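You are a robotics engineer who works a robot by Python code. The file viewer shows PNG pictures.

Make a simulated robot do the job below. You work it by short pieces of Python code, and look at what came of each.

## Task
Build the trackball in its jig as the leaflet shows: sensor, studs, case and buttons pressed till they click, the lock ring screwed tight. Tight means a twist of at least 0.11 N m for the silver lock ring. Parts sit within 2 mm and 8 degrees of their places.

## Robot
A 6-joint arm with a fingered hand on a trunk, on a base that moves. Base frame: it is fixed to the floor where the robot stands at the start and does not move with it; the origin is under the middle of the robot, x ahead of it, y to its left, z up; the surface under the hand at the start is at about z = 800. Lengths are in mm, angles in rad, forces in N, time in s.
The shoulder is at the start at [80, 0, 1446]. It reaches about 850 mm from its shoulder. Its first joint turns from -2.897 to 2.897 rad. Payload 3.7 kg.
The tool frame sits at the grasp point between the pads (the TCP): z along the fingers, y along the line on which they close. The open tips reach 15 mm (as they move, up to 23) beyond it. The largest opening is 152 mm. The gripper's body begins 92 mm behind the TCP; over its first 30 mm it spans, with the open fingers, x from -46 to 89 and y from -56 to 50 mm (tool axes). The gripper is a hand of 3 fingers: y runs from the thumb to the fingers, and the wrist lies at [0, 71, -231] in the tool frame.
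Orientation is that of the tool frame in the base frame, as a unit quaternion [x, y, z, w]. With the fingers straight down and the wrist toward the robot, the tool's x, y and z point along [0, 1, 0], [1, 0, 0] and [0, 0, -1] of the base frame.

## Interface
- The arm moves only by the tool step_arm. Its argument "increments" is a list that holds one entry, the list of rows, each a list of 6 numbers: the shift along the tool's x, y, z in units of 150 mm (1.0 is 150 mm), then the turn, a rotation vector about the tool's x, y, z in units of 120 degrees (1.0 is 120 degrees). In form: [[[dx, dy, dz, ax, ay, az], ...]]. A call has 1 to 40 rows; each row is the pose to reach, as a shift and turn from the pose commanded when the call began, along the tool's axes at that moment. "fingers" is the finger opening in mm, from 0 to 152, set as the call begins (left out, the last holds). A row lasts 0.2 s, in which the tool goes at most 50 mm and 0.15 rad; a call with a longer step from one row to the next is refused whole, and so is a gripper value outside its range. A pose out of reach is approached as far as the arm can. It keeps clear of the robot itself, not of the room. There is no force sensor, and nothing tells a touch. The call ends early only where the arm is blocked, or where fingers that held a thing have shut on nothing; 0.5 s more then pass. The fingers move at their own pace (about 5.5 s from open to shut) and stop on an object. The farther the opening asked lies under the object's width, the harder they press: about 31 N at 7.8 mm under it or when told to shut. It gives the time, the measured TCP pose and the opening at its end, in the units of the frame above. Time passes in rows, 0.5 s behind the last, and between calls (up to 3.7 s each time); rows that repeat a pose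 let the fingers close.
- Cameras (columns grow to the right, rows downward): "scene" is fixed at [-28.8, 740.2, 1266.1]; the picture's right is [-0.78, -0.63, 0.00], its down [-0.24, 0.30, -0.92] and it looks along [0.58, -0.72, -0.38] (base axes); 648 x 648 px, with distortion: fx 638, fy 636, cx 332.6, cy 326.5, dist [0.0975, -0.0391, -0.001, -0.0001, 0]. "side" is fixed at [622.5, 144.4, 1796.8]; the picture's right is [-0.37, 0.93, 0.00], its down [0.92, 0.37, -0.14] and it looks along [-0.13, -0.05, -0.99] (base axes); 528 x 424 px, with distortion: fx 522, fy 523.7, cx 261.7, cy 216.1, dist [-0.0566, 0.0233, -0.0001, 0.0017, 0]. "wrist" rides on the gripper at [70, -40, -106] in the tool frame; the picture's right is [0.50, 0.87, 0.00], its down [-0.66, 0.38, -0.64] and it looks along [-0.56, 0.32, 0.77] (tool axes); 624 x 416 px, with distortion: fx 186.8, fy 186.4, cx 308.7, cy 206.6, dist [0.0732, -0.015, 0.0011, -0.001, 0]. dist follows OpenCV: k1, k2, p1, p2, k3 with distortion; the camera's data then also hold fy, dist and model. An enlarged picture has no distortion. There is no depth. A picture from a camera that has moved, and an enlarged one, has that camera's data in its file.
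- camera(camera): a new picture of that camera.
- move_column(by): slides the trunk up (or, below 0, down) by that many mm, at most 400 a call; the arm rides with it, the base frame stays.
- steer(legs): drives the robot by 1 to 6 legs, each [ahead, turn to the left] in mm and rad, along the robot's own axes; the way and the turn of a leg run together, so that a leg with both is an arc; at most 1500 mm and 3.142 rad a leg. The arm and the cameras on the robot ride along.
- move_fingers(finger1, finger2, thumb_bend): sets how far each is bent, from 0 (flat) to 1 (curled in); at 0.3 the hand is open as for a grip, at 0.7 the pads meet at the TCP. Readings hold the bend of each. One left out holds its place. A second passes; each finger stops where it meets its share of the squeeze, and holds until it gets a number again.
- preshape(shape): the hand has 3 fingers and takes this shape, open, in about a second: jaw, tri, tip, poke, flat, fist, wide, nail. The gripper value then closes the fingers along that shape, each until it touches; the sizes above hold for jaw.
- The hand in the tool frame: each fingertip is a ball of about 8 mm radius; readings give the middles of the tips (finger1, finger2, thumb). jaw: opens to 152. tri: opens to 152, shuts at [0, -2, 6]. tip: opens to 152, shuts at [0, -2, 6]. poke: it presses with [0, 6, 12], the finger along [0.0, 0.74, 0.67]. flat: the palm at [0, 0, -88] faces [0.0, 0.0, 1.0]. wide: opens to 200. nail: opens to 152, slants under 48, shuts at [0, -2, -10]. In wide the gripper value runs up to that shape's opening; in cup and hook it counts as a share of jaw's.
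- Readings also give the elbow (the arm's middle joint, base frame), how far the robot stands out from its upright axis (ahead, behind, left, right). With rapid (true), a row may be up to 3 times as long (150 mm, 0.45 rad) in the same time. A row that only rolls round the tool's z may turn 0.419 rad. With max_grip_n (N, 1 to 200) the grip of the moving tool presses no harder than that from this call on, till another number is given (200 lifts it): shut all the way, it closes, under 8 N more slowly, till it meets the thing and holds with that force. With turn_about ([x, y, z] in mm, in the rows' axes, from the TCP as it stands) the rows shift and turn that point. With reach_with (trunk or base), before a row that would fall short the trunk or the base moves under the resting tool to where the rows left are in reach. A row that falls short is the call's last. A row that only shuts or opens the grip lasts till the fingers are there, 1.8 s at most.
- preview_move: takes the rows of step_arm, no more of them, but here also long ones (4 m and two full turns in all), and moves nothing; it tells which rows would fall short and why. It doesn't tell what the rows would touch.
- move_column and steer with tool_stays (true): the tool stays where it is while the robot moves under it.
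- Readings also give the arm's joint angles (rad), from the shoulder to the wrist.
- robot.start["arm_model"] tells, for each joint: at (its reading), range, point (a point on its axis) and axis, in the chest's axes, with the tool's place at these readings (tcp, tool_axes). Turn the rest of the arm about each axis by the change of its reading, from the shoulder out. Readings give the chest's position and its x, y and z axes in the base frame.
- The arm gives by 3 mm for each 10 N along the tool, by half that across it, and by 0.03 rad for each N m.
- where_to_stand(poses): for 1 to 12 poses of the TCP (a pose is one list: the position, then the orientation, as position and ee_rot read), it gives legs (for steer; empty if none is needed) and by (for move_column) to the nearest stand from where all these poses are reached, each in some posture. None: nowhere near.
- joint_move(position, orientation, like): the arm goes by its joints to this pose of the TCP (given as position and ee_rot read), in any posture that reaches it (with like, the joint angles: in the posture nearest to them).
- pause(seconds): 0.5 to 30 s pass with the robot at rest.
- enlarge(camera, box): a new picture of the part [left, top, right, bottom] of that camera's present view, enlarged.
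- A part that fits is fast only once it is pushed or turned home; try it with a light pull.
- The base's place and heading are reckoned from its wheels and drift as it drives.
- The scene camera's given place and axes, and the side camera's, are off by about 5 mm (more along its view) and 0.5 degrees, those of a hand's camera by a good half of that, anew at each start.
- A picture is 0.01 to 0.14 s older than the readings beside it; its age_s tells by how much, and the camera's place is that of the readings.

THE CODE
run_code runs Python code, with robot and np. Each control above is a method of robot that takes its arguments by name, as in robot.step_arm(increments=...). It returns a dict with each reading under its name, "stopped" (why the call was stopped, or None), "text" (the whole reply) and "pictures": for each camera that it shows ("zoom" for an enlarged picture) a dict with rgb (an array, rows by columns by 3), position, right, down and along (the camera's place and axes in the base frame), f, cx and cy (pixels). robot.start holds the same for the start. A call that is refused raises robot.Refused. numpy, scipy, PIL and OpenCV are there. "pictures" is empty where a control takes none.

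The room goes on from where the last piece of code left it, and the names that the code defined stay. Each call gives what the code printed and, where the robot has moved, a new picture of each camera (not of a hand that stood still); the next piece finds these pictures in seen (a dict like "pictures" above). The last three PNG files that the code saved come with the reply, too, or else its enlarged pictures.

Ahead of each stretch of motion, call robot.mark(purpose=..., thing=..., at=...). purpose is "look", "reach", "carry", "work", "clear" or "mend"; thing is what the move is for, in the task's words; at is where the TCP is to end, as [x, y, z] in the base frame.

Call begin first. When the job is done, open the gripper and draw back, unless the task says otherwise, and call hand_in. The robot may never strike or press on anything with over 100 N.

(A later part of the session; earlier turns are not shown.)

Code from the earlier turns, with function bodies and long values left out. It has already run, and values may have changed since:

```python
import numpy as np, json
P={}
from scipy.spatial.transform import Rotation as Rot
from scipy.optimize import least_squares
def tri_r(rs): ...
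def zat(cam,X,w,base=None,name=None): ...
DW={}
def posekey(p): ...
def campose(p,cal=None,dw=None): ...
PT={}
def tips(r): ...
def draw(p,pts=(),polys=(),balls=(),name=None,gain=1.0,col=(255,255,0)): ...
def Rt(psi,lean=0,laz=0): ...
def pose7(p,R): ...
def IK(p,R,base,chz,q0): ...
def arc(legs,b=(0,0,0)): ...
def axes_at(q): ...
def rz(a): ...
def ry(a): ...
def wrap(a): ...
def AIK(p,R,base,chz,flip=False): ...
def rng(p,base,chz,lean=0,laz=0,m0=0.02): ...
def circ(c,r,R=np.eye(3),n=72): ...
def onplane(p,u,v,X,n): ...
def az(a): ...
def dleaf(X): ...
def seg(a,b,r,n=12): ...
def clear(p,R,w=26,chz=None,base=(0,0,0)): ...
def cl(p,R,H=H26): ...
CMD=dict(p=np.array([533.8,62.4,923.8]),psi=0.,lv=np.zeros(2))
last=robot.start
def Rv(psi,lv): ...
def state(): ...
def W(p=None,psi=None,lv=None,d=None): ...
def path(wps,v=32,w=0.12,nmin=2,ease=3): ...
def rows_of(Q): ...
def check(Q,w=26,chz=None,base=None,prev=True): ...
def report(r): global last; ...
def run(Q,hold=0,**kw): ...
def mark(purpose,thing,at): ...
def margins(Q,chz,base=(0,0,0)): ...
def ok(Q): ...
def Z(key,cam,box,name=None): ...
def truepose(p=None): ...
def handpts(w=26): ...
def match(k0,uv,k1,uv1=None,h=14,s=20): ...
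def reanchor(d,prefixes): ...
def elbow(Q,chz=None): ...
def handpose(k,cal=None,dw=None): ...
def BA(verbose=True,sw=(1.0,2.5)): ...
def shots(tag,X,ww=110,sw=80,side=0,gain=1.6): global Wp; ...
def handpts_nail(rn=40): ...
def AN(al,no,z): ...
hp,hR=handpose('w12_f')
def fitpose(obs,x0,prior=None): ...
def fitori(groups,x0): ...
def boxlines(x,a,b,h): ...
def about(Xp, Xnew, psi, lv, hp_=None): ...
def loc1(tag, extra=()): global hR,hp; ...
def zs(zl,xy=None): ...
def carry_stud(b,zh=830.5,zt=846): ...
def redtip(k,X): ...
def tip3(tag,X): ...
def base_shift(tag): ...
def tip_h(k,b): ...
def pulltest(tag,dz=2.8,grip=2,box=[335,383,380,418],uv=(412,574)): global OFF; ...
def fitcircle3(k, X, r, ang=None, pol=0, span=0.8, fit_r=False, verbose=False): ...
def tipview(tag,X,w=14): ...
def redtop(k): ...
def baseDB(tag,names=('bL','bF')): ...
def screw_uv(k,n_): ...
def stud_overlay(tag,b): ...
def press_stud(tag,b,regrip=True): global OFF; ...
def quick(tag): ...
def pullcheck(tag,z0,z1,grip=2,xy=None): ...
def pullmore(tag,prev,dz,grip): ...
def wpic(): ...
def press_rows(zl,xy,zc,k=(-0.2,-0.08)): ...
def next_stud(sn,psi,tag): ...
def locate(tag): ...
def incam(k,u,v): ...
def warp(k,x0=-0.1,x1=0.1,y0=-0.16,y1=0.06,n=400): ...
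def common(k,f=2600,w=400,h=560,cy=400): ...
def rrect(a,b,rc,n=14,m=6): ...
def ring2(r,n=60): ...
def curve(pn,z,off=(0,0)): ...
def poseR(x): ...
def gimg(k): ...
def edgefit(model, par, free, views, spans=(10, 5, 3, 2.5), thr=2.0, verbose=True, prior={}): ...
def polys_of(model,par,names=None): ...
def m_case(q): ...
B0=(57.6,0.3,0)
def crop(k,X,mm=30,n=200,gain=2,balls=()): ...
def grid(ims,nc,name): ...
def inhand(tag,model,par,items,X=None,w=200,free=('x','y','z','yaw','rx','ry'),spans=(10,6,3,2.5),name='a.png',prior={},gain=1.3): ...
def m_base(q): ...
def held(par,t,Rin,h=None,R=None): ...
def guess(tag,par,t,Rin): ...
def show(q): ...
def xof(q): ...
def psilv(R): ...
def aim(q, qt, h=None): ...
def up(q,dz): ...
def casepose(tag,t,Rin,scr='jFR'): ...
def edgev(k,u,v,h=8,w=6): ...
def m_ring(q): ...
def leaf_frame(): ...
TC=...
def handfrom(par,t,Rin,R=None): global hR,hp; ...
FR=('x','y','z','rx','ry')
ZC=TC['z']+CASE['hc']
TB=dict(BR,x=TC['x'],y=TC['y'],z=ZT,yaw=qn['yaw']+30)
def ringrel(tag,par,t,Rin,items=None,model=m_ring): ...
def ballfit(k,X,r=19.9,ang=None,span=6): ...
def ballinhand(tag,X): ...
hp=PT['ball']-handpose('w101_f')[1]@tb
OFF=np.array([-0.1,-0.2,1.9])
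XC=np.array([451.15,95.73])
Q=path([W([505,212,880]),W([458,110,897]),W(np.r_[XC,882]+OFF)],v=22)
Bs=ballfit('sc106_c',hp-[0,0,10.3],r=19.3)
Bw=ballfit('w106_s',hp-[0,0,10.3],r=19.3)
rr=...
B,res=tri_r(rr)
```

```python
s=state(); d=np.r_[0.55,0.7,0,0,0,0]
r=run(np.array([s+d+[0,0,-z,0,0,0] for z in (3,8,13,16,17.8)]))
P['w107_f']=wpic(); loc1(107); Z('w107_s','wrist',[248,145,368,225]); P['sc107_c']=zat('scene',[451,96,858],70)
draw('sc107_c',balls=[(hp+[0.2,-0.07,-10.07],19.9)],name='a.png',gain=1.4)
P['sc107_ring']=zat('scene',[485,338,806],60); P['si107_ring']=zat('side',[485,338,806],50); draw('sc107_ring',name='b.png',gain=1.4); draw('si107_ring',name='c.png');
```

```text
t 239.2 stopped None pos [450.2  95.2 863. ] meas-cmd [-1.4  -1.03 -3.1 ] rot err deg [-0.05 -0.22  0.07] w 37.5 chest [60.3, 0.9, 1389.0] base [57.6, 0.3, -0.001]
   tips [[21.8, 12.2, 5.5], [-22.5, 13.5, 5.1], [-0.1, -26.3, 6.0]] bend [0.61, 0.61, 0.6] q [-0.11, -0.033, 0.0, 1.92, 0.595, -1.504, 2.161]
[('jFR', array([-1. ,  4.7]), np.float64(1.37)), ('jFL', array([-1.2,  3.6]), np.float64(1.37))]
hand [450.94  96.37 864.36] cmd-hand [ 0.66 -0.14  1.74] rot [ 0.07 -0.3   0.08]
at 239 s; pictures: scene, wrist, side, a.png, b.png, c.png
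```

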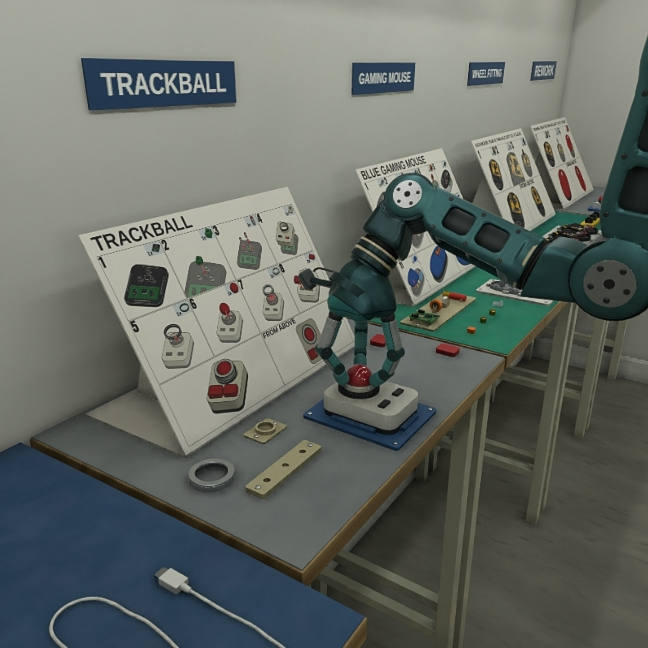

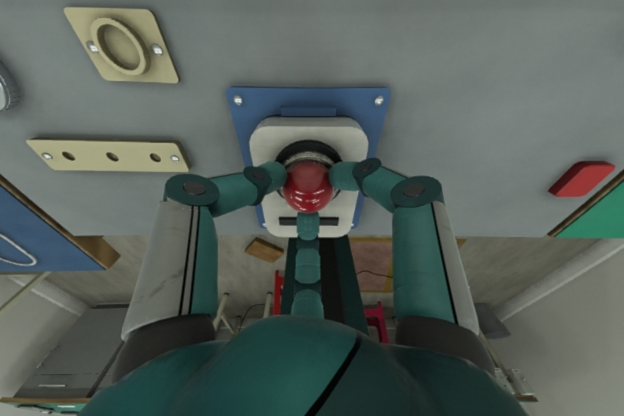

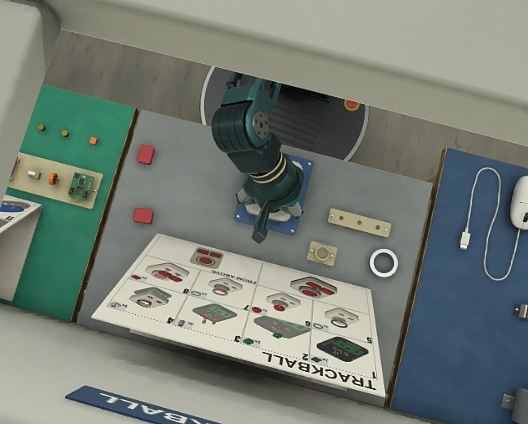

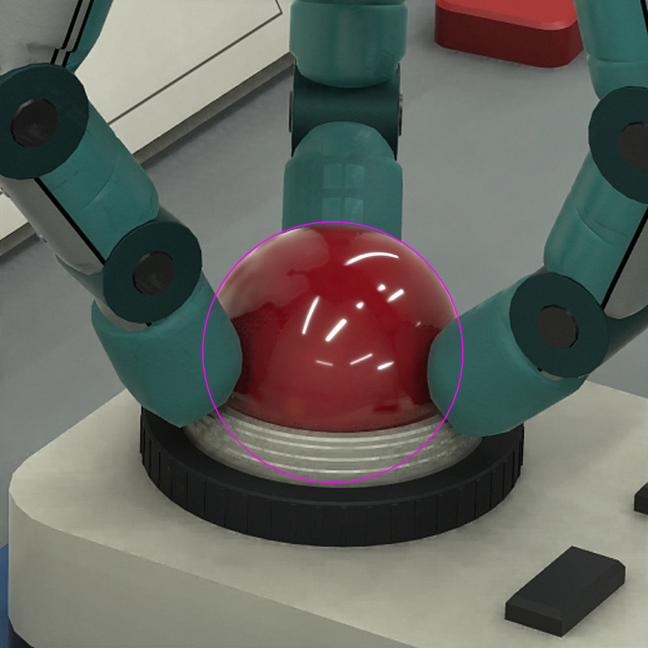

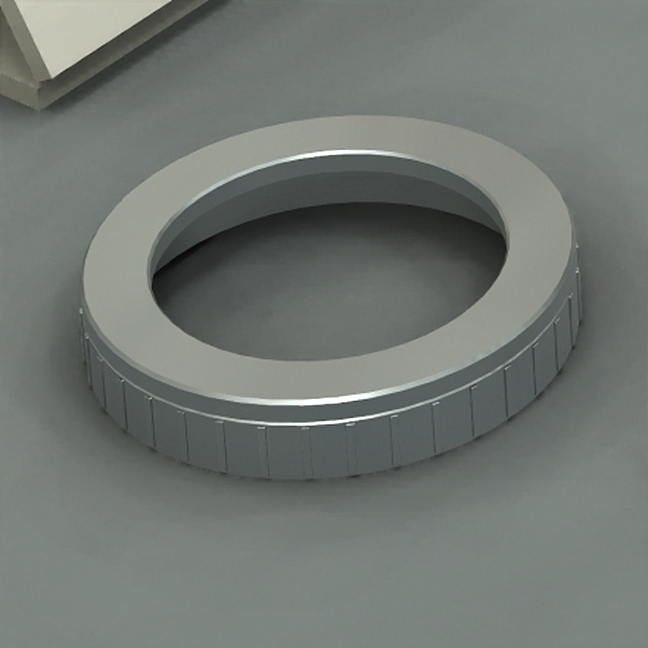

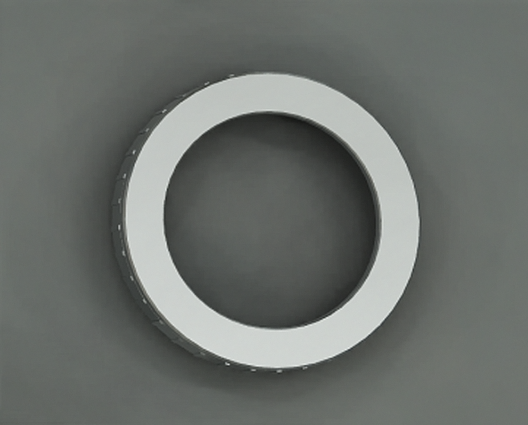

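```python
def m_sr(q): return dict(to=curve(ring2(q['rt']),q['h']),ti=curve(ring2(q['ri']),q['h']),bo=curve(ring2(q['ro']),0))
SR=dict(x=485,y=338.4,z=801.7,yaw=0,rx=0,ry=0,ro=27,rt=26.2,ri=19.3,h=9.4)
SR=edgefit(m_sr,SR,['x','y','ro','rt','ri','h'],{'si107_ring':[('to',0),('ti',0),('bo',1)],'sc107_ring':[('to',-1),('ti',1),('bo',1)]},spans=(8,5,3))
draw('sc107_ring',polys=polys_of(m_sr,SR),name='a.png')
def rng(X,base,chz,m=0.05):
    ps=np.arange(-180,200,2.); okk=np.array([AIK(X,Rv(p_,[0,0]),base,chz)[1]>m for p_ in ps]); d=np.diff(np.r_[0,okk,0]); return list(zip(ps[np.where(d==1)[0]],ps[np.where(d==-1)[0]-1]))
for bx in (57.6,30,0,-20):
    for chz in (1389,1430,1465,1478):
        print(bx,chz,[(int(a),int(b)) for a,b in rng([451,96,860],(bx,0.3,0),chz)])
H=handpts(64); XS=np.array([SR['x'],SR['y'],815.5])
for ps in (-125,-113,-100,-30,-10,7): print(ps,cl(XS,Rv(ps,[0,0]),H),[round(AIK(XS,Rv(ps,[0,0]),B0,c_)[1],2) for c_ in (1389,1420)])
```

```text
{'x': 485.09, 'y': 338.36, 'ro': 26.97, 'rt': 26.55, 'ri': 19.63, 'h': 9.85}
[('si107_ring', 'to', 60, 0.02), ('si107_ring', 'ti', 60, 0.04), ('si107_ring', 'bo', 21, 0.06), ('sc107_ring', 'to', 26, 0.01), ('sc107_ring', 'ti', 24, 0.01), ('sc107_ring', 'bo', 22, 0.03)]
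57.6 1389 [(-180, -172), (-154, -70), (104, 188)]
57.6 1430 [(-180, -172), (-154, -58), (90, 188)]
57.6 1465 [(-180, -170), (-156, -42), (76, 190)]
57.6 1478 [(-180, -170), (-156, -36), (70, 190)]
30 1389 [(-180, -174), (-154, -68), (100, 186)]
30 1430 [(-180, -172), (-156, -54), (86, 188)]
30 1465 [(-180, -172), (-156, -38), (68, 188)]
30 1478 [(-180, -172), (-156, -26), (58, 188)]
0 1389 [(-180, -176), (-156, -64), (94, 184)]
0 1430 [(-180, -174), (-156, -50), (78, 186)]
0 1465 [(-180, -174), (-158, -20), (48, 186)]
0 1478 [(-180, -174), (-158, 186)]
-20 1389 [(-180, -176), (-156, -62), (90, 184)]
-20 1430 [(-180, -174), (-158, -44), (70, 186)]
-20 1465 [(-180, -174), (-158, -2), (28, 186)]
-20 1478 [(-180, -174), (-158, -24), (52, 186)]
-125 (np.float64(19.51734228543131), array([  78.,  -45., -120.])) [np.float64(0.15), np.float64(0.18)]
-113 (np.float64(20.049125959045483), array([  78.,  -45., -120.])) [np.float64(0.44), np.float64(0.44)]
-100 (np.float64(14.904458601999117), array([ 44.,  26., -13.])) [np.float64(0.58), np.float64(0.38)]
-30 (np.float64(22.18014541524314), array([36., 21.,  5.])) [np.float64(-0.06), np.float64(-0.24)]
-10 (np.float64(34.5465991019062), array([-36.,  21.,   3.])) [np.float64(-0.24), np.float64(-0.41)]
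7 (np.float64(22.891641896376484), array([-38.,  22.,  -1.])) [np.float64(-0.35), np.float64(-0.52)]
at 239 s; pictures: a.png
```

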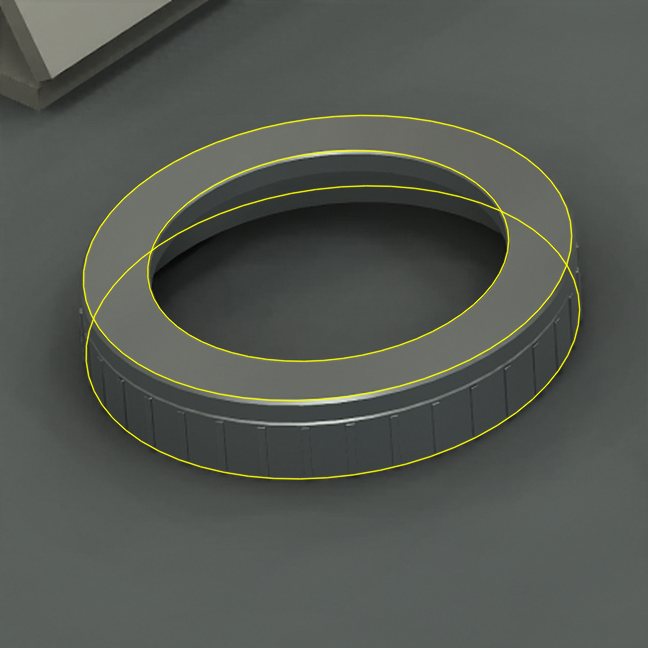

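```python
OFF=np.array([0.4,-0.1,1.6]); mark('clear','ball',[452,100,885])
s=state(); Q0=np.array([s+[0,-0.3,z,0,0,0] for z in (0,0,1.5,7)])
CMDs=dict(CMD); CMD['p']=Q0[-1,:3].copy()
Q1=path([W([453,106,888]),W([472,290,868]),W(np.r_[XS[:2],836]+OFF)],v=32,ease=2); CMD.update(CMDs)
Q=np.vstack([Q0,Q1]); assert ok(Q); print(Q[:,:3].round(), min(cl(q_[:3],Rv(q_[3],q_[4:]),H)[0] for q_ in Q))
mark('reach','silver lock ring',XS); r=run(Q,fingers=63)
IS=[('to',0),('ti',0),('bo',1)]
q,t_,R_=inhand(108,m_sr,SR,IS,X=xof(SR)[:3],w=150,free=('x','y','z'),gain=1); handfrom(SR,t_,R_)
P['sc108_c']=zat('scene',[451,96,850],64); P['si108_c']=zat('side',[451,96,850],50)
draw('sc108_c',balls=[(np.r_[XC,845.25],19.9)],name='b.png',gain=1.4); draw('si108_c',balls=[(np.r_[XC,845.25],19.9)],name='c.png',gain=1.4);
```

```text
[[452.  96. 866.]
 [452.  96. 866.]
 [452.  96. 868.]
 [452.  96. 873.]
 [452. 102. 886.]
 [455. 131. 887.]
 [458. 160. 884.]
 [461. 189. 882.]
 [463. 218. 879.]
 [466. 247. 875.]
 [470. 276. 871.]
 [475. 304. 863.]
 [481. 328. 848.]
 [485. 338. 838.]] 30.158079799905657
t 243.5 stopped None pos [486.2 337.7 835.2] meas-cmd [ 0.71 -0.56 -2.4 ] rot err deg [-0.16 -0.2   0.07] w 63.1 chest [60.4, 0.9, 1389.0] base [57.6, 0.3, -0.001]
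   tips [[34.2, 19.8, 5.3], [-35.4, 20.0, 5.7], [0.0, -39.6, 5.8]] bend [0.53, 0.53, 0.53] q [-0.71, 0.367, 0.0, 1.272, 0.335, -1.019, 2.599]
{'x': 485.93, 'y': 337.93, 'z': 801.32}
[('w108_c', 'to', 52, 0.04), ('w108_c', 'ti', 58, 0.07), ('w108_c', 'bo', 17, 0.03)]
hand [486.49 337.65 835.73] cmd-hand [-1.    0.62  1.87] rot [-0.13 -0.19  0.1 ]
at 243 s; pictures: scene, wrist, side, a.png, b.png, c.png
```

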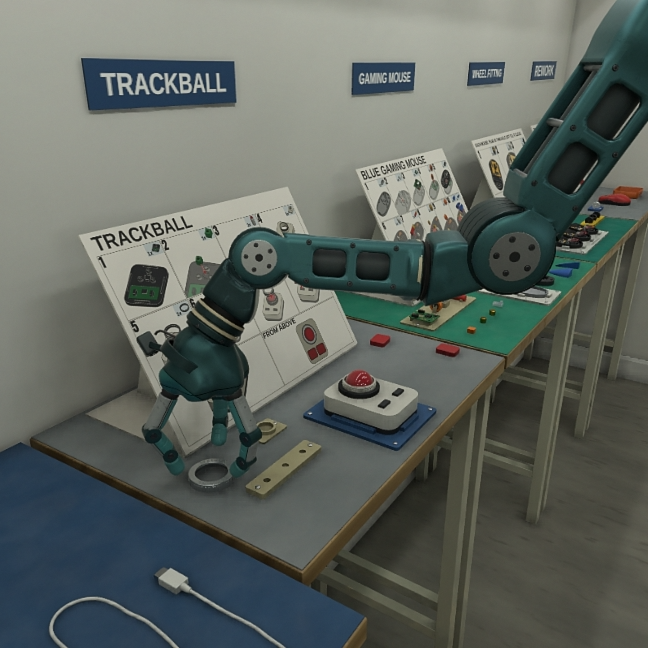

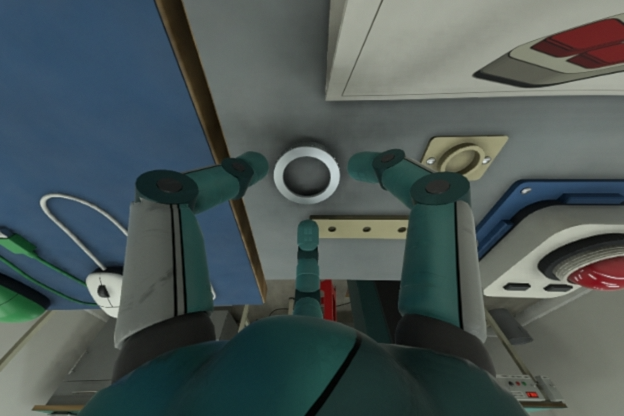

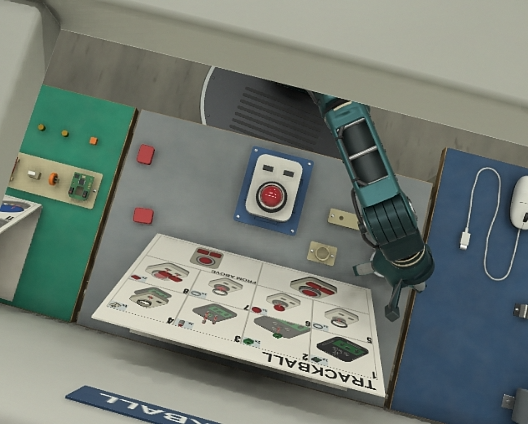

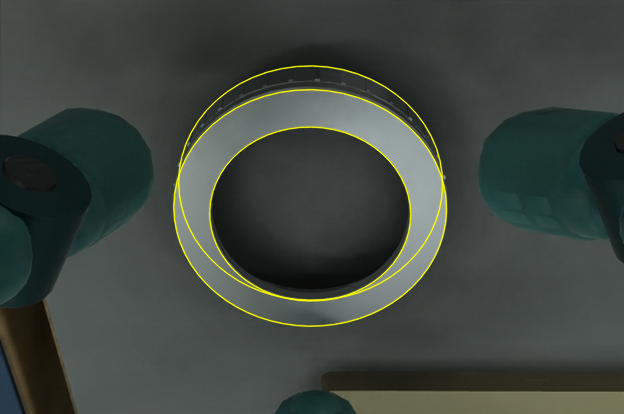

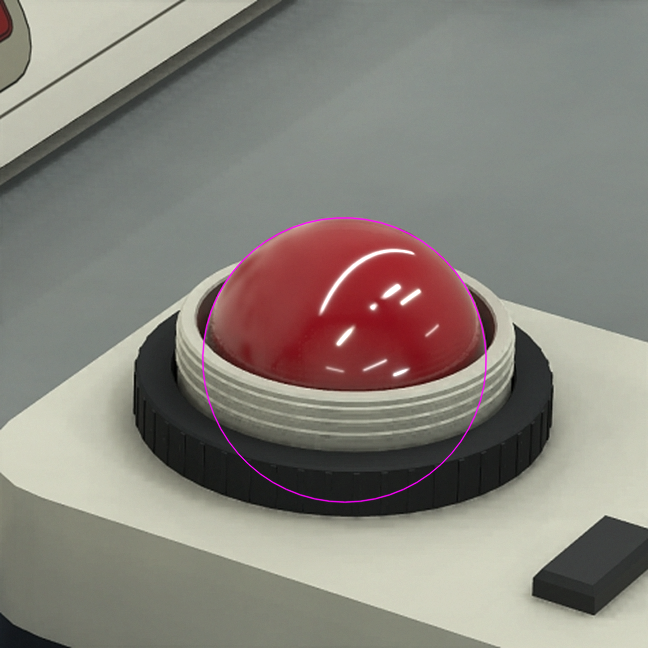

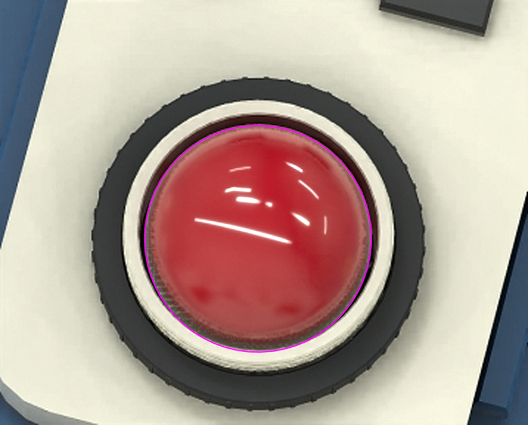

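```python
OFF=np.array([-0.7,0.5,1.8])
Q=path([W(np.r_[XS[:2],826]+OFF,-121),W(np.r_[XS[:2],816.3]+OFF,-121)],v=8); assert ok(Q)
r=run(Q,fingers=59)
q,t_,R_=inhand(109,m_sr,SR,IS,X=xof(SR)[:3],w=170,free=('x','y','z'),gain=1); handfrom(SR,t_,R_)
assert np.linalg.norm(hp[:2]-XS[:2])<1.6
OFF=CMD['p']-hp
r=run(zs([815.2]*4,XS),fingers=0,max_grip_n=5)
q,t_,R_=inhand(110,m_sr,SR,IS,X=xof(SR)[:3],w=170,free=('x','y','z'),gain=1); print(t_)
mark('carry','silver lock ring',[*XC,880])
r=run(zs([817,821,827]))
q,t2,R2=inhand(111,m_sr,guess(111,SR,t_,R_),IS,w=170,free=FR,gain=1,X=CMD['p']-[0,0,10]); print(t2)
P['sc111_c']=zat('scene',XS,80); draw('sc111_c',name='b.png',gain=1.4);
```

```text
t 244.8 stopped None pos [483.1 339.2 817.1] meas-cmd [-1.29  0.34 -1.  ] rot err deg [-0.03 -0.11  0.04] w 58.3 chest [60.3, 1.0, 1389.0] base [57.6, 0.3, -0.001]
   tips [[32.2, 18.2, 6.8], [-32.3, 19.1, 6.2], [-0.7, -37.9, 6.0]] bend [0.55, 0.55, 0.55] q [-0.737, 0.358, 0.0, 1.215, 0.236, -0.909, 2.768]
{'x': 485.7, 'y': 338.81, 'z': 801.34}
[('w109_c', 'to', 48, 0.03), ('w109_c', 'ti', 57, 0.09), ('w109_c', 'bo', 19, 0.02)]
hand [484.17 338.29 817.01] cmd-hand [0.22 0.57 1.09] rot [-0.   -0.03 -0.03]
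t 246.1 stopped None pos [484.  339.2 814.9] meas-cmd [-1.31  0.26 -1.39] rot err deg [-0.06 -0.22  0.04] w 48.9 chest [60.1, 0.8, 1389.0] base [57.6, 0.3, -0.001]
   tips [[29.4, 16.1, 6.0], [-28.9, 16.7, 6.2], [-1.1, -31.2, 6.1]] bend [0.57, 0.57, 0.58] q [-0.735, 0.363, 0.0, 1.203, 0.237, -0.902, 2.761]
{'x': 485.4, 'y': 337.19, 'z': 801.23}
[('w110_c', 'to', 32, 0.05), ('w110_c', 'ti', 60, 0.13), ('w110_c', 'bo', 17, 0.02)]
[-0.36  1.48 14.54]
t 247.1 stopped None pos [484.7 338.8 826.3] meas-cmd [-0.61 -0.14 -1.79] rot err deg [-0.03 -0.11  0.04] w 48.6 chest [60.4, 1.0, 1389.0] base [57.6, 0.3, -0.001]
   tips [[27.8, 15.6, 5.7], [-28.9, 16.7, 6.2], [-1.1, -31.2, 6.1]] bend [0.57, 0.57, 0.58] q [-0.735, 0.356, 0.0, 1.255, 0.23, -0.948, 2.777]
{'x': 483.38, 'y': 336.77, 'z': 811.8, 'rx': -0.4, 'ry': 0.14}
[('w111_c', 'to', 33, 0.04), ('w111_c', 'ti', 59, 0.05), ('w111_c', 'bo', 12, 0.03)]
[-0.46  1.52 14.74]
at 247 s; pictures: scene, wrist, side, a.png, b.png
```

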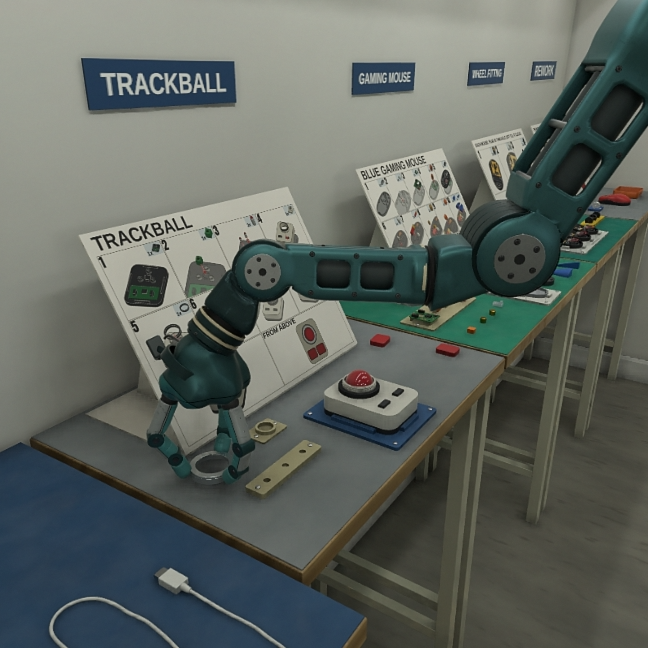

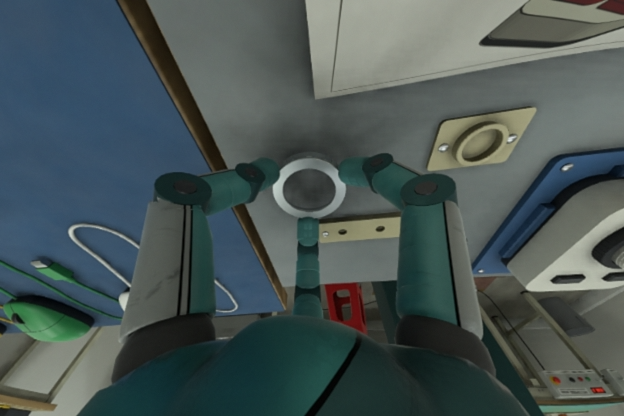

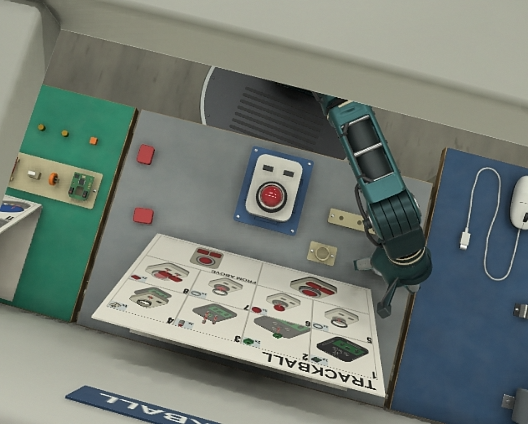

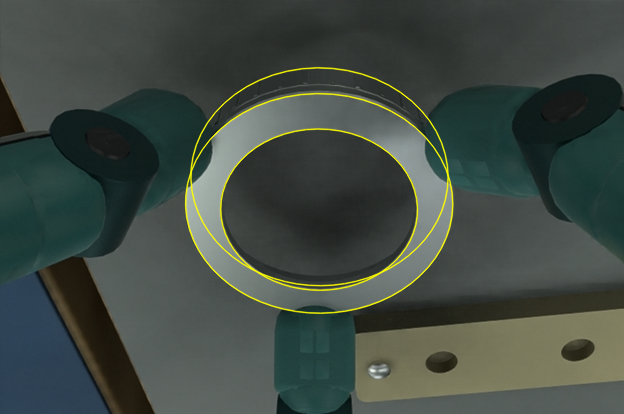

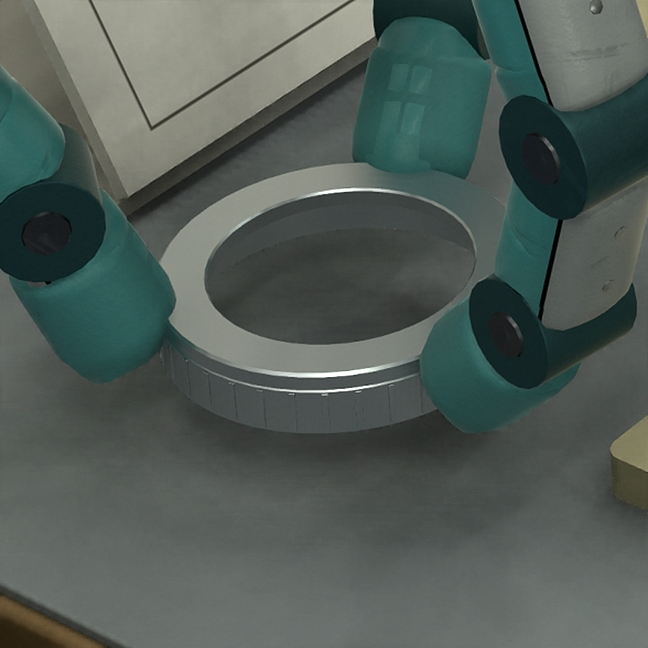

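```python
Rprev=handpose('w111_f')[1]
r=robot.move_column(by=82); CMD['p']=CMD['p']+[0,0,82]; report(r); CHZ=last['chest position'][2]
OFF=np.array([0.3,-0.3,2.0])
qn=held(SR,t2,R2); TS=dict(SR,x=XC[0],y=XC[1],z=ZC+3,yaw=qn['yaw']+(-50+121)); e=aim(qn,TS); print(e)
Q=path([W([456,135,903],-72),np.r_[e[0],e[1]+1,887,-56,e[4:]],e],v=28,w=0.13); print(len(Q),margins(Q,CHZ,B0).round(2),min(cl(q_[:3],Rv(q_[3],q_[4:]),H)[0] for q_ in Q)); print(Q[-6:].round(1)); assert ok(Q)
mark('carry','silver lock ring',e[:3]); r=run(Q)
USE=['jFL','jFR']
q,t2,R2,c=ringrel(112,SR,t2,R2,items=[('to',0),('ti',0)],model=m_sr)
```

```text
t 248.7 stopped None pos [485.6 338.6 907. ] meas-cmd [ 0.29 -0.34 -3.09] rot err deg [-0.03 -0.11  0.04] w 48.3 chest [59.6, 0.8, 1471.2] base [57.6, 0.3, -0.001]
   tips [[29.1, 16.2, 6.4], [-28.9, 16.7, 6.2], [-1.1, -31.2, 6.1]] bend [0.57, 0.57, 0.58] q [-0.733, 0.36, 0.0, 1.248, 0.232, -0.944, 2.773]
[450.87  96.81 871.03 -50.     0.16  -0.32]
13 [0.29 0.4  0.56 0.72 0.71 0.6  0.49 0.37 0.26 0.17 0.1  0.09 0.09] 67.47223689285198
[[458.8 154.7 904.9 -78.4   0.    0. ]
 [455.7 133.  902.7 -71.3   0.   -0. ]
 [452.9 113.1 897.9 -64.2   0.1  -0.1]
 [450.9  98.5 888.8 -57.1   0.2  -0.3]
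 [450.9  97.  878.9 -52.4   0.2  -0.3]
 [450.9  96.8 871.  -50.    0.2  -0.3]]
t 251.8 stopped None pos [450.5  96.2 868. ] meas-cmd [-0.37 -0.61 -3.03] rot err deg [ 0.34 -0.29 -0.12] w 47.7 chest [59.7, 0.6, 1471.2] base [57.6, 0.3, -0.001]
   tips [[28.1, 16.1, 6.0], [-28.9, 16.7, 6.2], [0.1, -31.9, 6.4]] bend [0.57, 0.57, 0.58] q [-0.112, 0.187, 0.0, 1.354, 0.614, -1.906, 1.08]
[('jFL', array([2.5, 0.6]), np.float64(1.38))]
hand [451.3   97.62 869.32] cmd-hand [-0.43 -0.81  1.71] rot [ 0.33 -0.32 -0.14]
{'x': 451.73, 'y': 96.56, 'z': 854.04, 'rx': 0.82, 'ry': -0.18}
[('w112_c', 'to', 32, 0.14), ('w112_c', 'ti', 60, 0.06)]
{'x': 451.09, 'y': 96.23, 'yaw': 7.35}
[('w112_c', 'top', 41, 0.24)]
ring minus collar [0.64 0.33 2.77] in hand [-0.49  1.19 15.26]
at 252 s; pictures: scene, wrist, side, a.png, c.png
```

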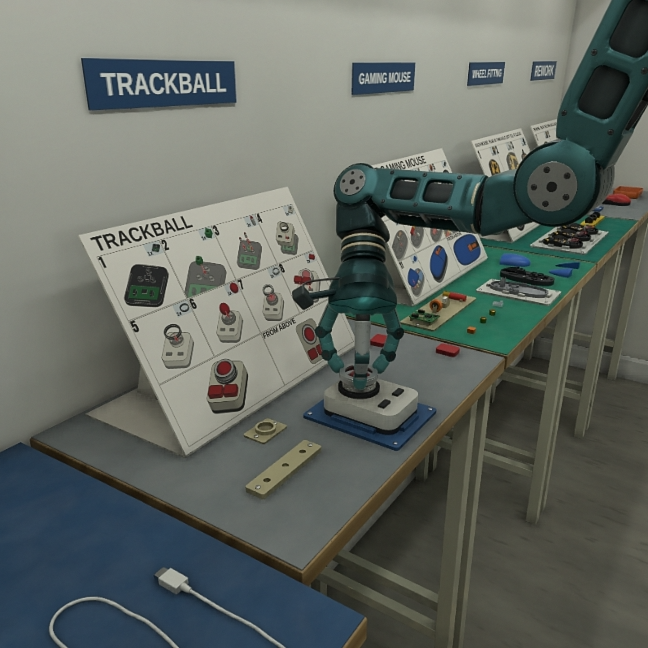

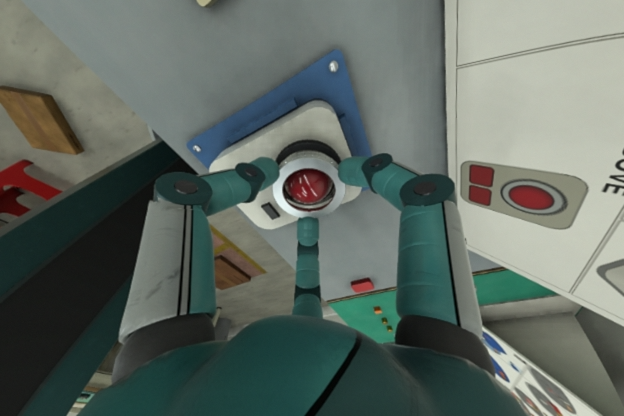

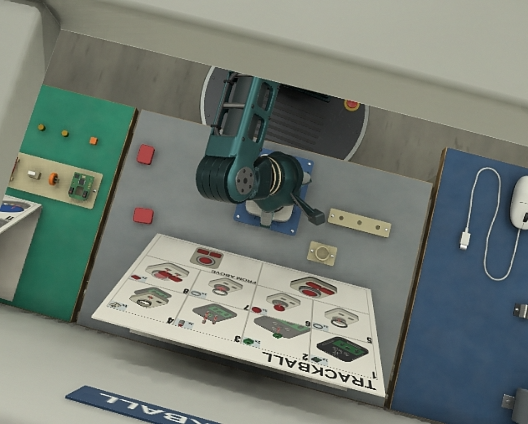

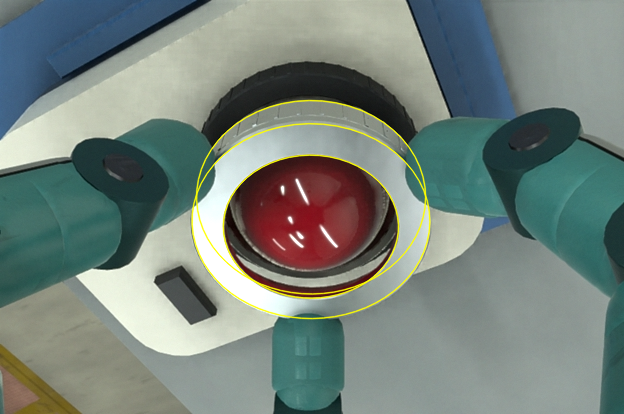

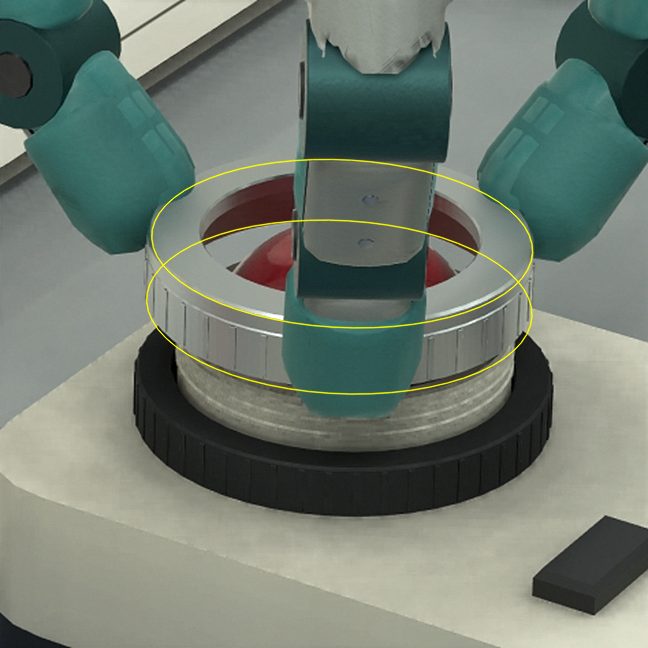

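```python
def loccase(tag,w=250,items=[('top',0)],X=None,free=('x','y','z','yaw','rx','ry')):
    global hp,hR
    kf=f'w{tag}_f'; P[kf]=P.get(kf) or wpic(); k=f'w{tag}_k'; P[k]=zat('wrist',[431,93,836] if X is None else X,w,P[kf])
    c=edgefit(m_case,TC,['x','y','z'],{k:items},spans=(10,6),verbose=False)
    c=edgefit(m_case,c,list(free),{k:items},spans=(5,3,2.5),prior=dict(rx=0.5,ry=0.5),verbose=False)
    M=np.array([[0,0,21],[38,44,21],[38,-44,21],[-78,44,21],[-78,-44,21],[0,0,60]],float); o,R=campose(P[kf]); A=(M@poseR(xof(c)).T+xof(c)[:3]-o)@R; Bw=M@poseR(xof(TC)).T+xof(TC)[:3]; key=posekey(P[kf])
    def f(x):
        oo,RR=campose(P[kf],dw={key:x}); return ((Bw-oo)@RR-A).ravel()
    DW[key]=least_squares(f,np.zeros(6)).x; hp,hR=handpose(kf); print('hand',hp,'cmd-hand',CMD['p']-hp,'rot',np.degrees(Rot.from_matrix(hR@Rv(CMD['psi'],CMD['lv']).T).as_rotvec()))
def srpose(tag,q0,tilt=True):
    loccase(tag); kw,ks=f'w{tag}_s',f'sc{tag}_c'; Z(kw,'wrist',[248,145,368,225]); P[ks]=zat('scene',[451,96,850],64)
    V={kw:[('to',-1),('ti',1),('bo',1)],ks:[('to',-1),('ti',1),('bo',1)]}
    q=edgefit(m_sr,q0,['x','y','z'],V,spans=(12,8),verbose=False); q=edgefit(m_sr,q,['x','y','z']+(['rx','ry'] if tilt else []),V,spans=(5,3),verbose=False)
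    print('ring minus collar',np.array(xof(q)[:3])-[TC['x'],TC['y'],ZC],'tilt',round(q['rx'],2),round(q['ry'],2),'in hand',hR.T@(np.array(xof(q)[:3])-hp))
    draw(kw,polys=polys_of(m_sr,q),name='a.png',gain=1.2); draw(ks,polys=polys_of(m_sr,q),name='b.png',gain=1.5); return q
q=srpose(112,q)
```

```text
hand [451.63  97.65 870.17] cmd-hand [-0.76 -0.85  0.86] rot [ 0.29 -0.32 -0.07]
ring minus collar [0.89 0.73 3.84] tilt -0.21 -0.42 in hand [-0.55  1.35 15.04]
at 252 s; pictures: a.png, b.png
```

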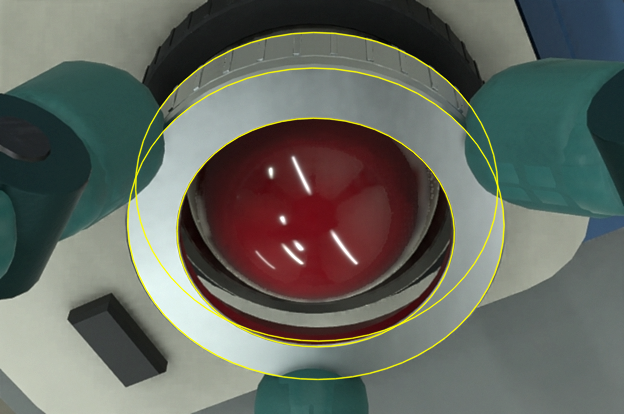

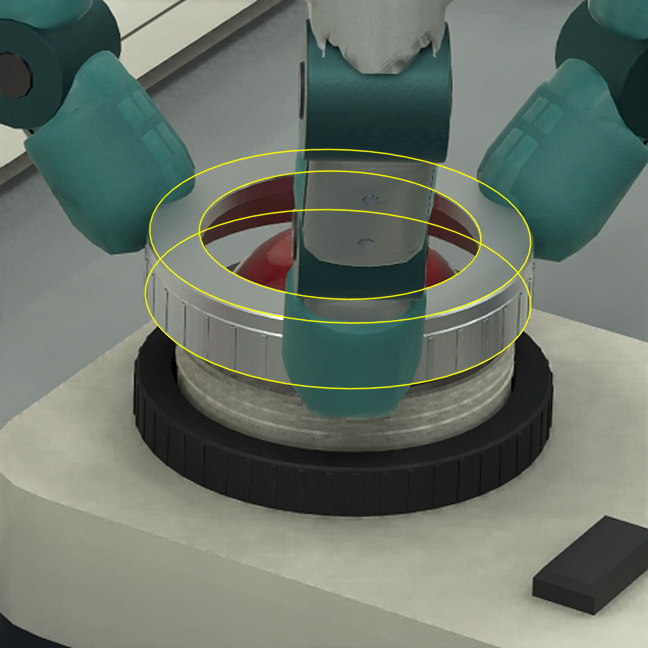

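```python
s=state(); d=np.r_[-0.6,-0.6,0,0,0,0]
r=run(np.array([s+d+[0,0,-1.8,0,0,0],s+d+[0,0,-3.3,0,0,0]]))
q=srpose(113,dict(q,x=q['x']-0.7,y=q['y']-0.6,z=q['z']-3.3))
```

```text
t 252.7 stopped None pos [449.1  96.4 865.6] meas-cmd [-1.17  0.19 -2.13] rot err deg [ 0.34 -0.29 -0.12] w 47.7 chest [59.5, 0.6, 1471.2] base [57.6, 0.3, -0.001]
   tips [[28.1, 16.1, 6.0], [-28.9, 16.7, 6.2], [0.1, -31.9, 6.4]] bend [0.57, 0.57, 0.58] q [-0.11, 0.185, 0.0, 1.34, 0.611, -1.894, 1.072]
hand [450.4   96.95 866.1 ] cmd-hand [-0.13 -0.74  1.63] rot [ 0.25 -0.29 -0.18]
ring minus collar [-0.38  0.01 -0.17] tilt -0.25 -0.73 in hand [-0.58  1.33 14.98]
at 253 s; pictures: scene, wrist, side, a.png, b.png
```

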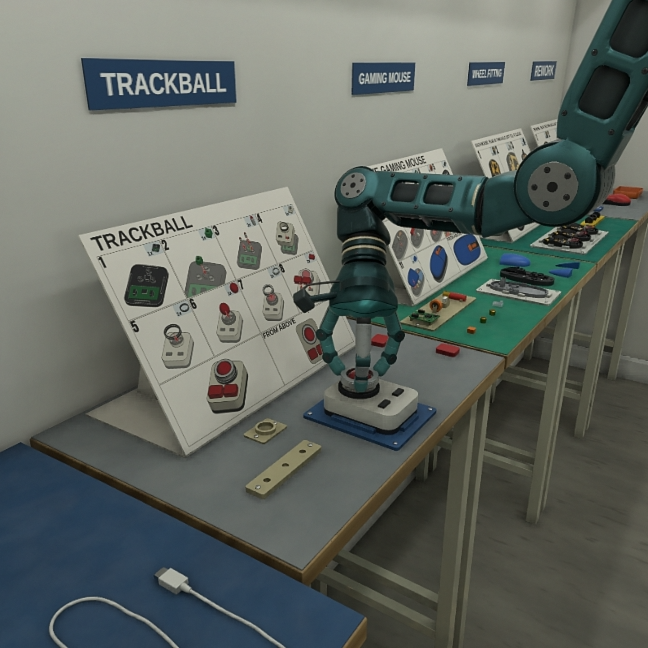

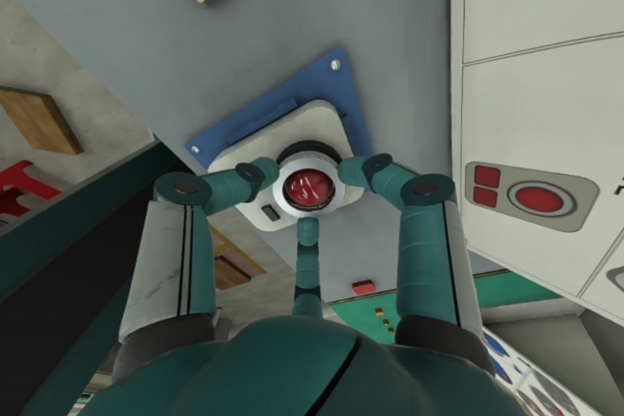

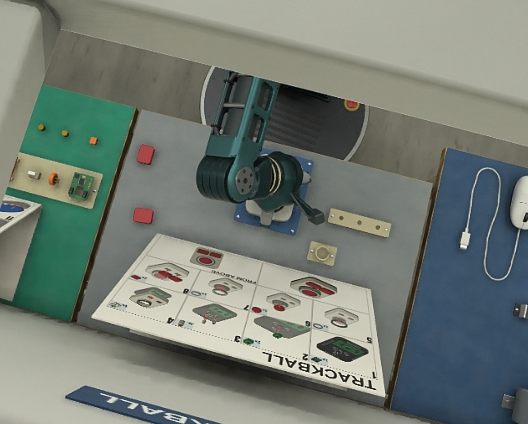

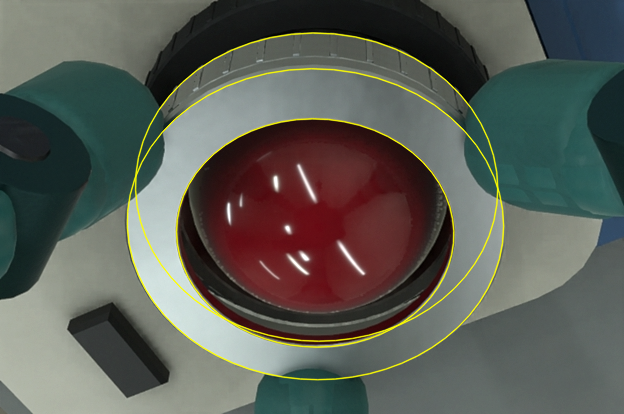

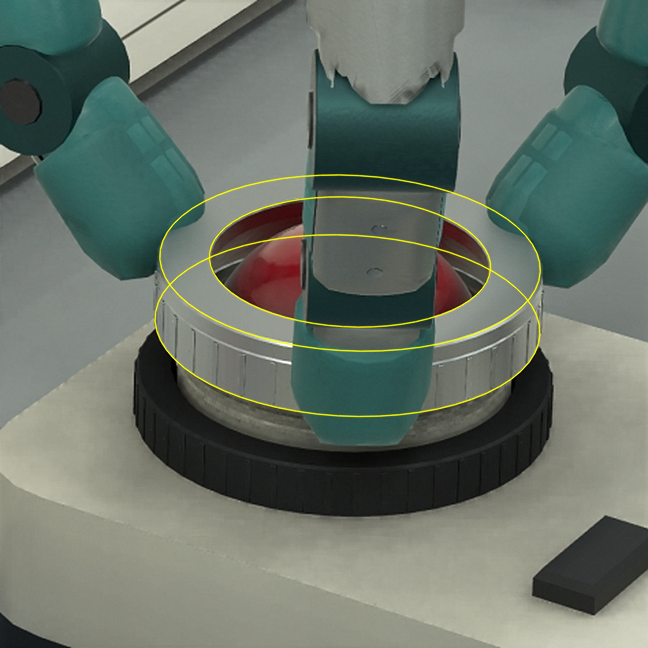

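```python
s=state(); d=np.r_[0.5,0.15,0,0,0,0]
r=run(np.array([s+d+[0,0,-z,0,0,0] for z in (0.2,1.5,3,4.2)]))
q=srpose(114,dict(q,x=TC['x'],y=TC['y'],z=q['z']-3.2))
```

```text
t 254.0 stopped None pos [450.6  96.2 862.6] meas-cmd [-0.17 -0.16 -0.93] rot err deg [ 0.34 -0.29 -0.12] w 48.0 chest [59.3, 0.5, 1471.2] base [57.6, 0.3, -0.001]
   tips [[28.1, 16.1, 6.0], [-28.9, 16.7, 6.2], [-0.4, -31.1, 6.0]] bend [0.57, 0.57, 0.58] q [-0.11, 0.188, 0.0, 1.323, 0.607, -1.881, 1.063]
hand [450.68  97.06 862.68] cmd-hand [ 0.09 -0.7   0.85] rot [ 0.2  -0.34 -0.22]
ring minus collar [ 0.01 -0.01 -2.86] tilt -0.14 -0.19 in hand [-0.56  1.48 14.25]
at 254 s; pictures: scene, wrist, side, a.png, b.png
```

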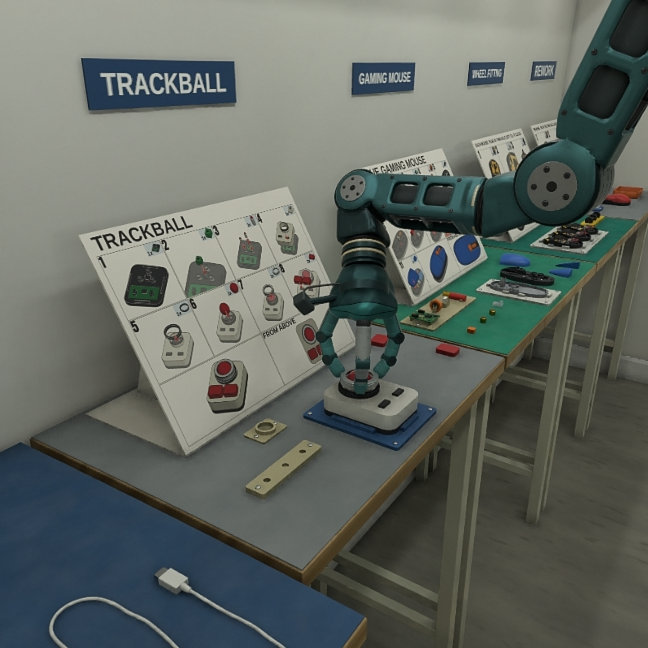

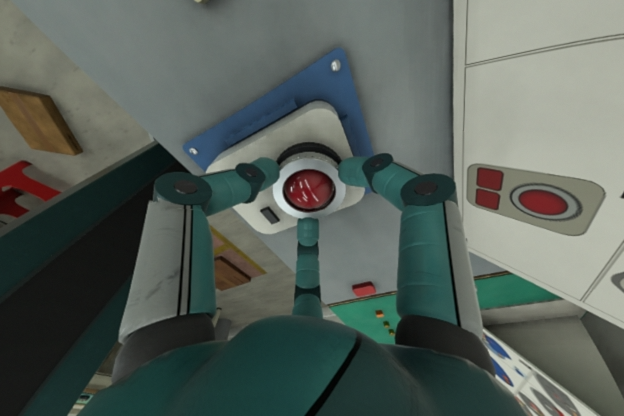

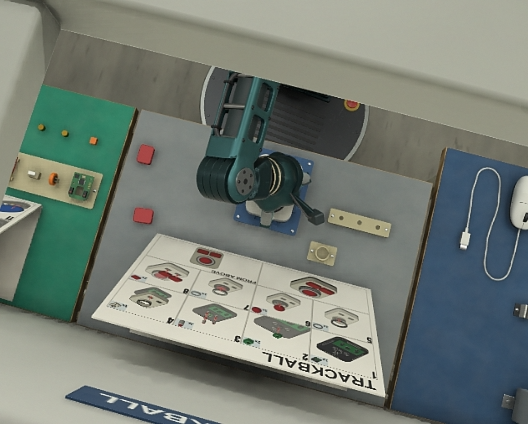

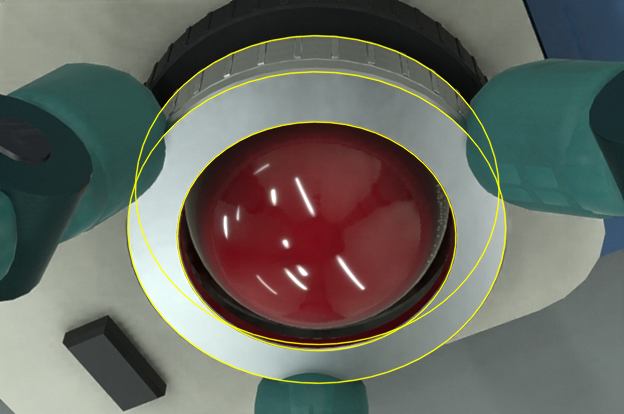

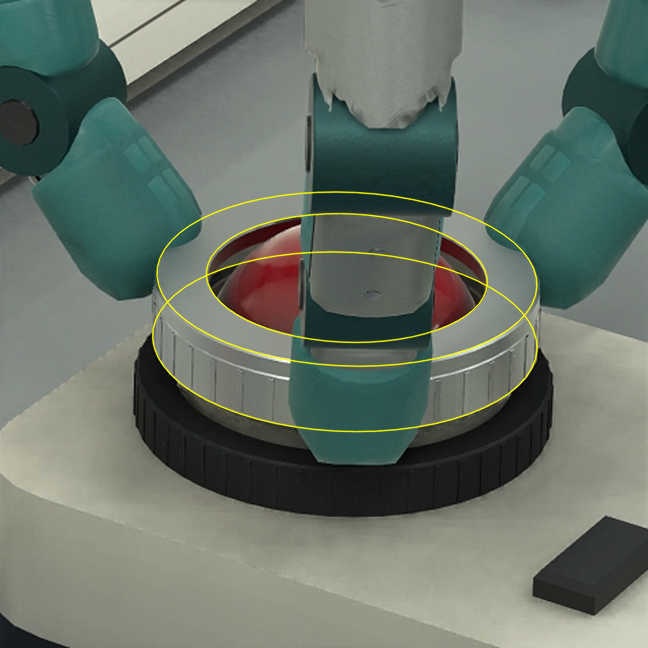

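```python
def offp(ps): return np.array([np.interp(ps,[-154,-50],[-0.2,0.1]),np.interp(ps,[-154,-50],[0.5,-0.6]),np.interp(ps,[-154,-50],[1.9,1.7])])
def prof(n,ease=2.5):
    k=np.arange(n); sp=np.minimum(1,np.minimum(k+1,n-k)/ease); return np.cumsum(sp)/sp.sum()
AX=np.array([TC['x'],TC['y']]); s=state(); rel=hp[:2]-AX; z0=s[2]-offp(s[3])[2]; ERR=np.array([0.22,-0.28]); lvt=s[4:]+ERR
Q=[]
for t in prof(15):
    a=-104*t; R2d=rz(np.radians(a))[:2,:2]; Q.append(np.r_[np.r_[AX+R2d@rel,z0-0.8*t]+offp(s[3]+a),s[3]+a,R2d@lvt*(1-0.5*t)-ERR])
Q=np.array(Q); assert ok(Q)
mark('work','silver lock ring',Q[-1,:3]); r=run(Q,fingers=0,max_grip_n=6)
q=srpose(115,dict(q,z=q['z']-0.6))
```

```text
t 257.5 stopped None pos [450.4  95.9 860.6] meas-cmd [-2.08 -0.5  -2.33] rot err deg [ 0.23 -0.43 -0.01] w 48.6 chest [59.1, 0.5, 1471.2] base [57.6, 0.3, -0.001]
   tips [[28.1, 16.1, 6.0], [-28.9, 16.7, 6.2], [-0.4, -31.1, 6.0]] bend [0.57, 0.57, 0.57] q [-0.264, -0.127, 0.0, 1.688, 0.155, -0.86, 2.889]
hand [452.28  97.16 860.51] cmd-hand [ 0.2  -0.76  2.42] rot [-0.35  0.17  0.68]
ring minus collar [ 0.2   0.95 -3.3 ] tilt 0.2 -0.3 in hand [-0.06  1.02 12.53]
at 257 s; pictures: scene, wrist, side, a.png, b.png
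```

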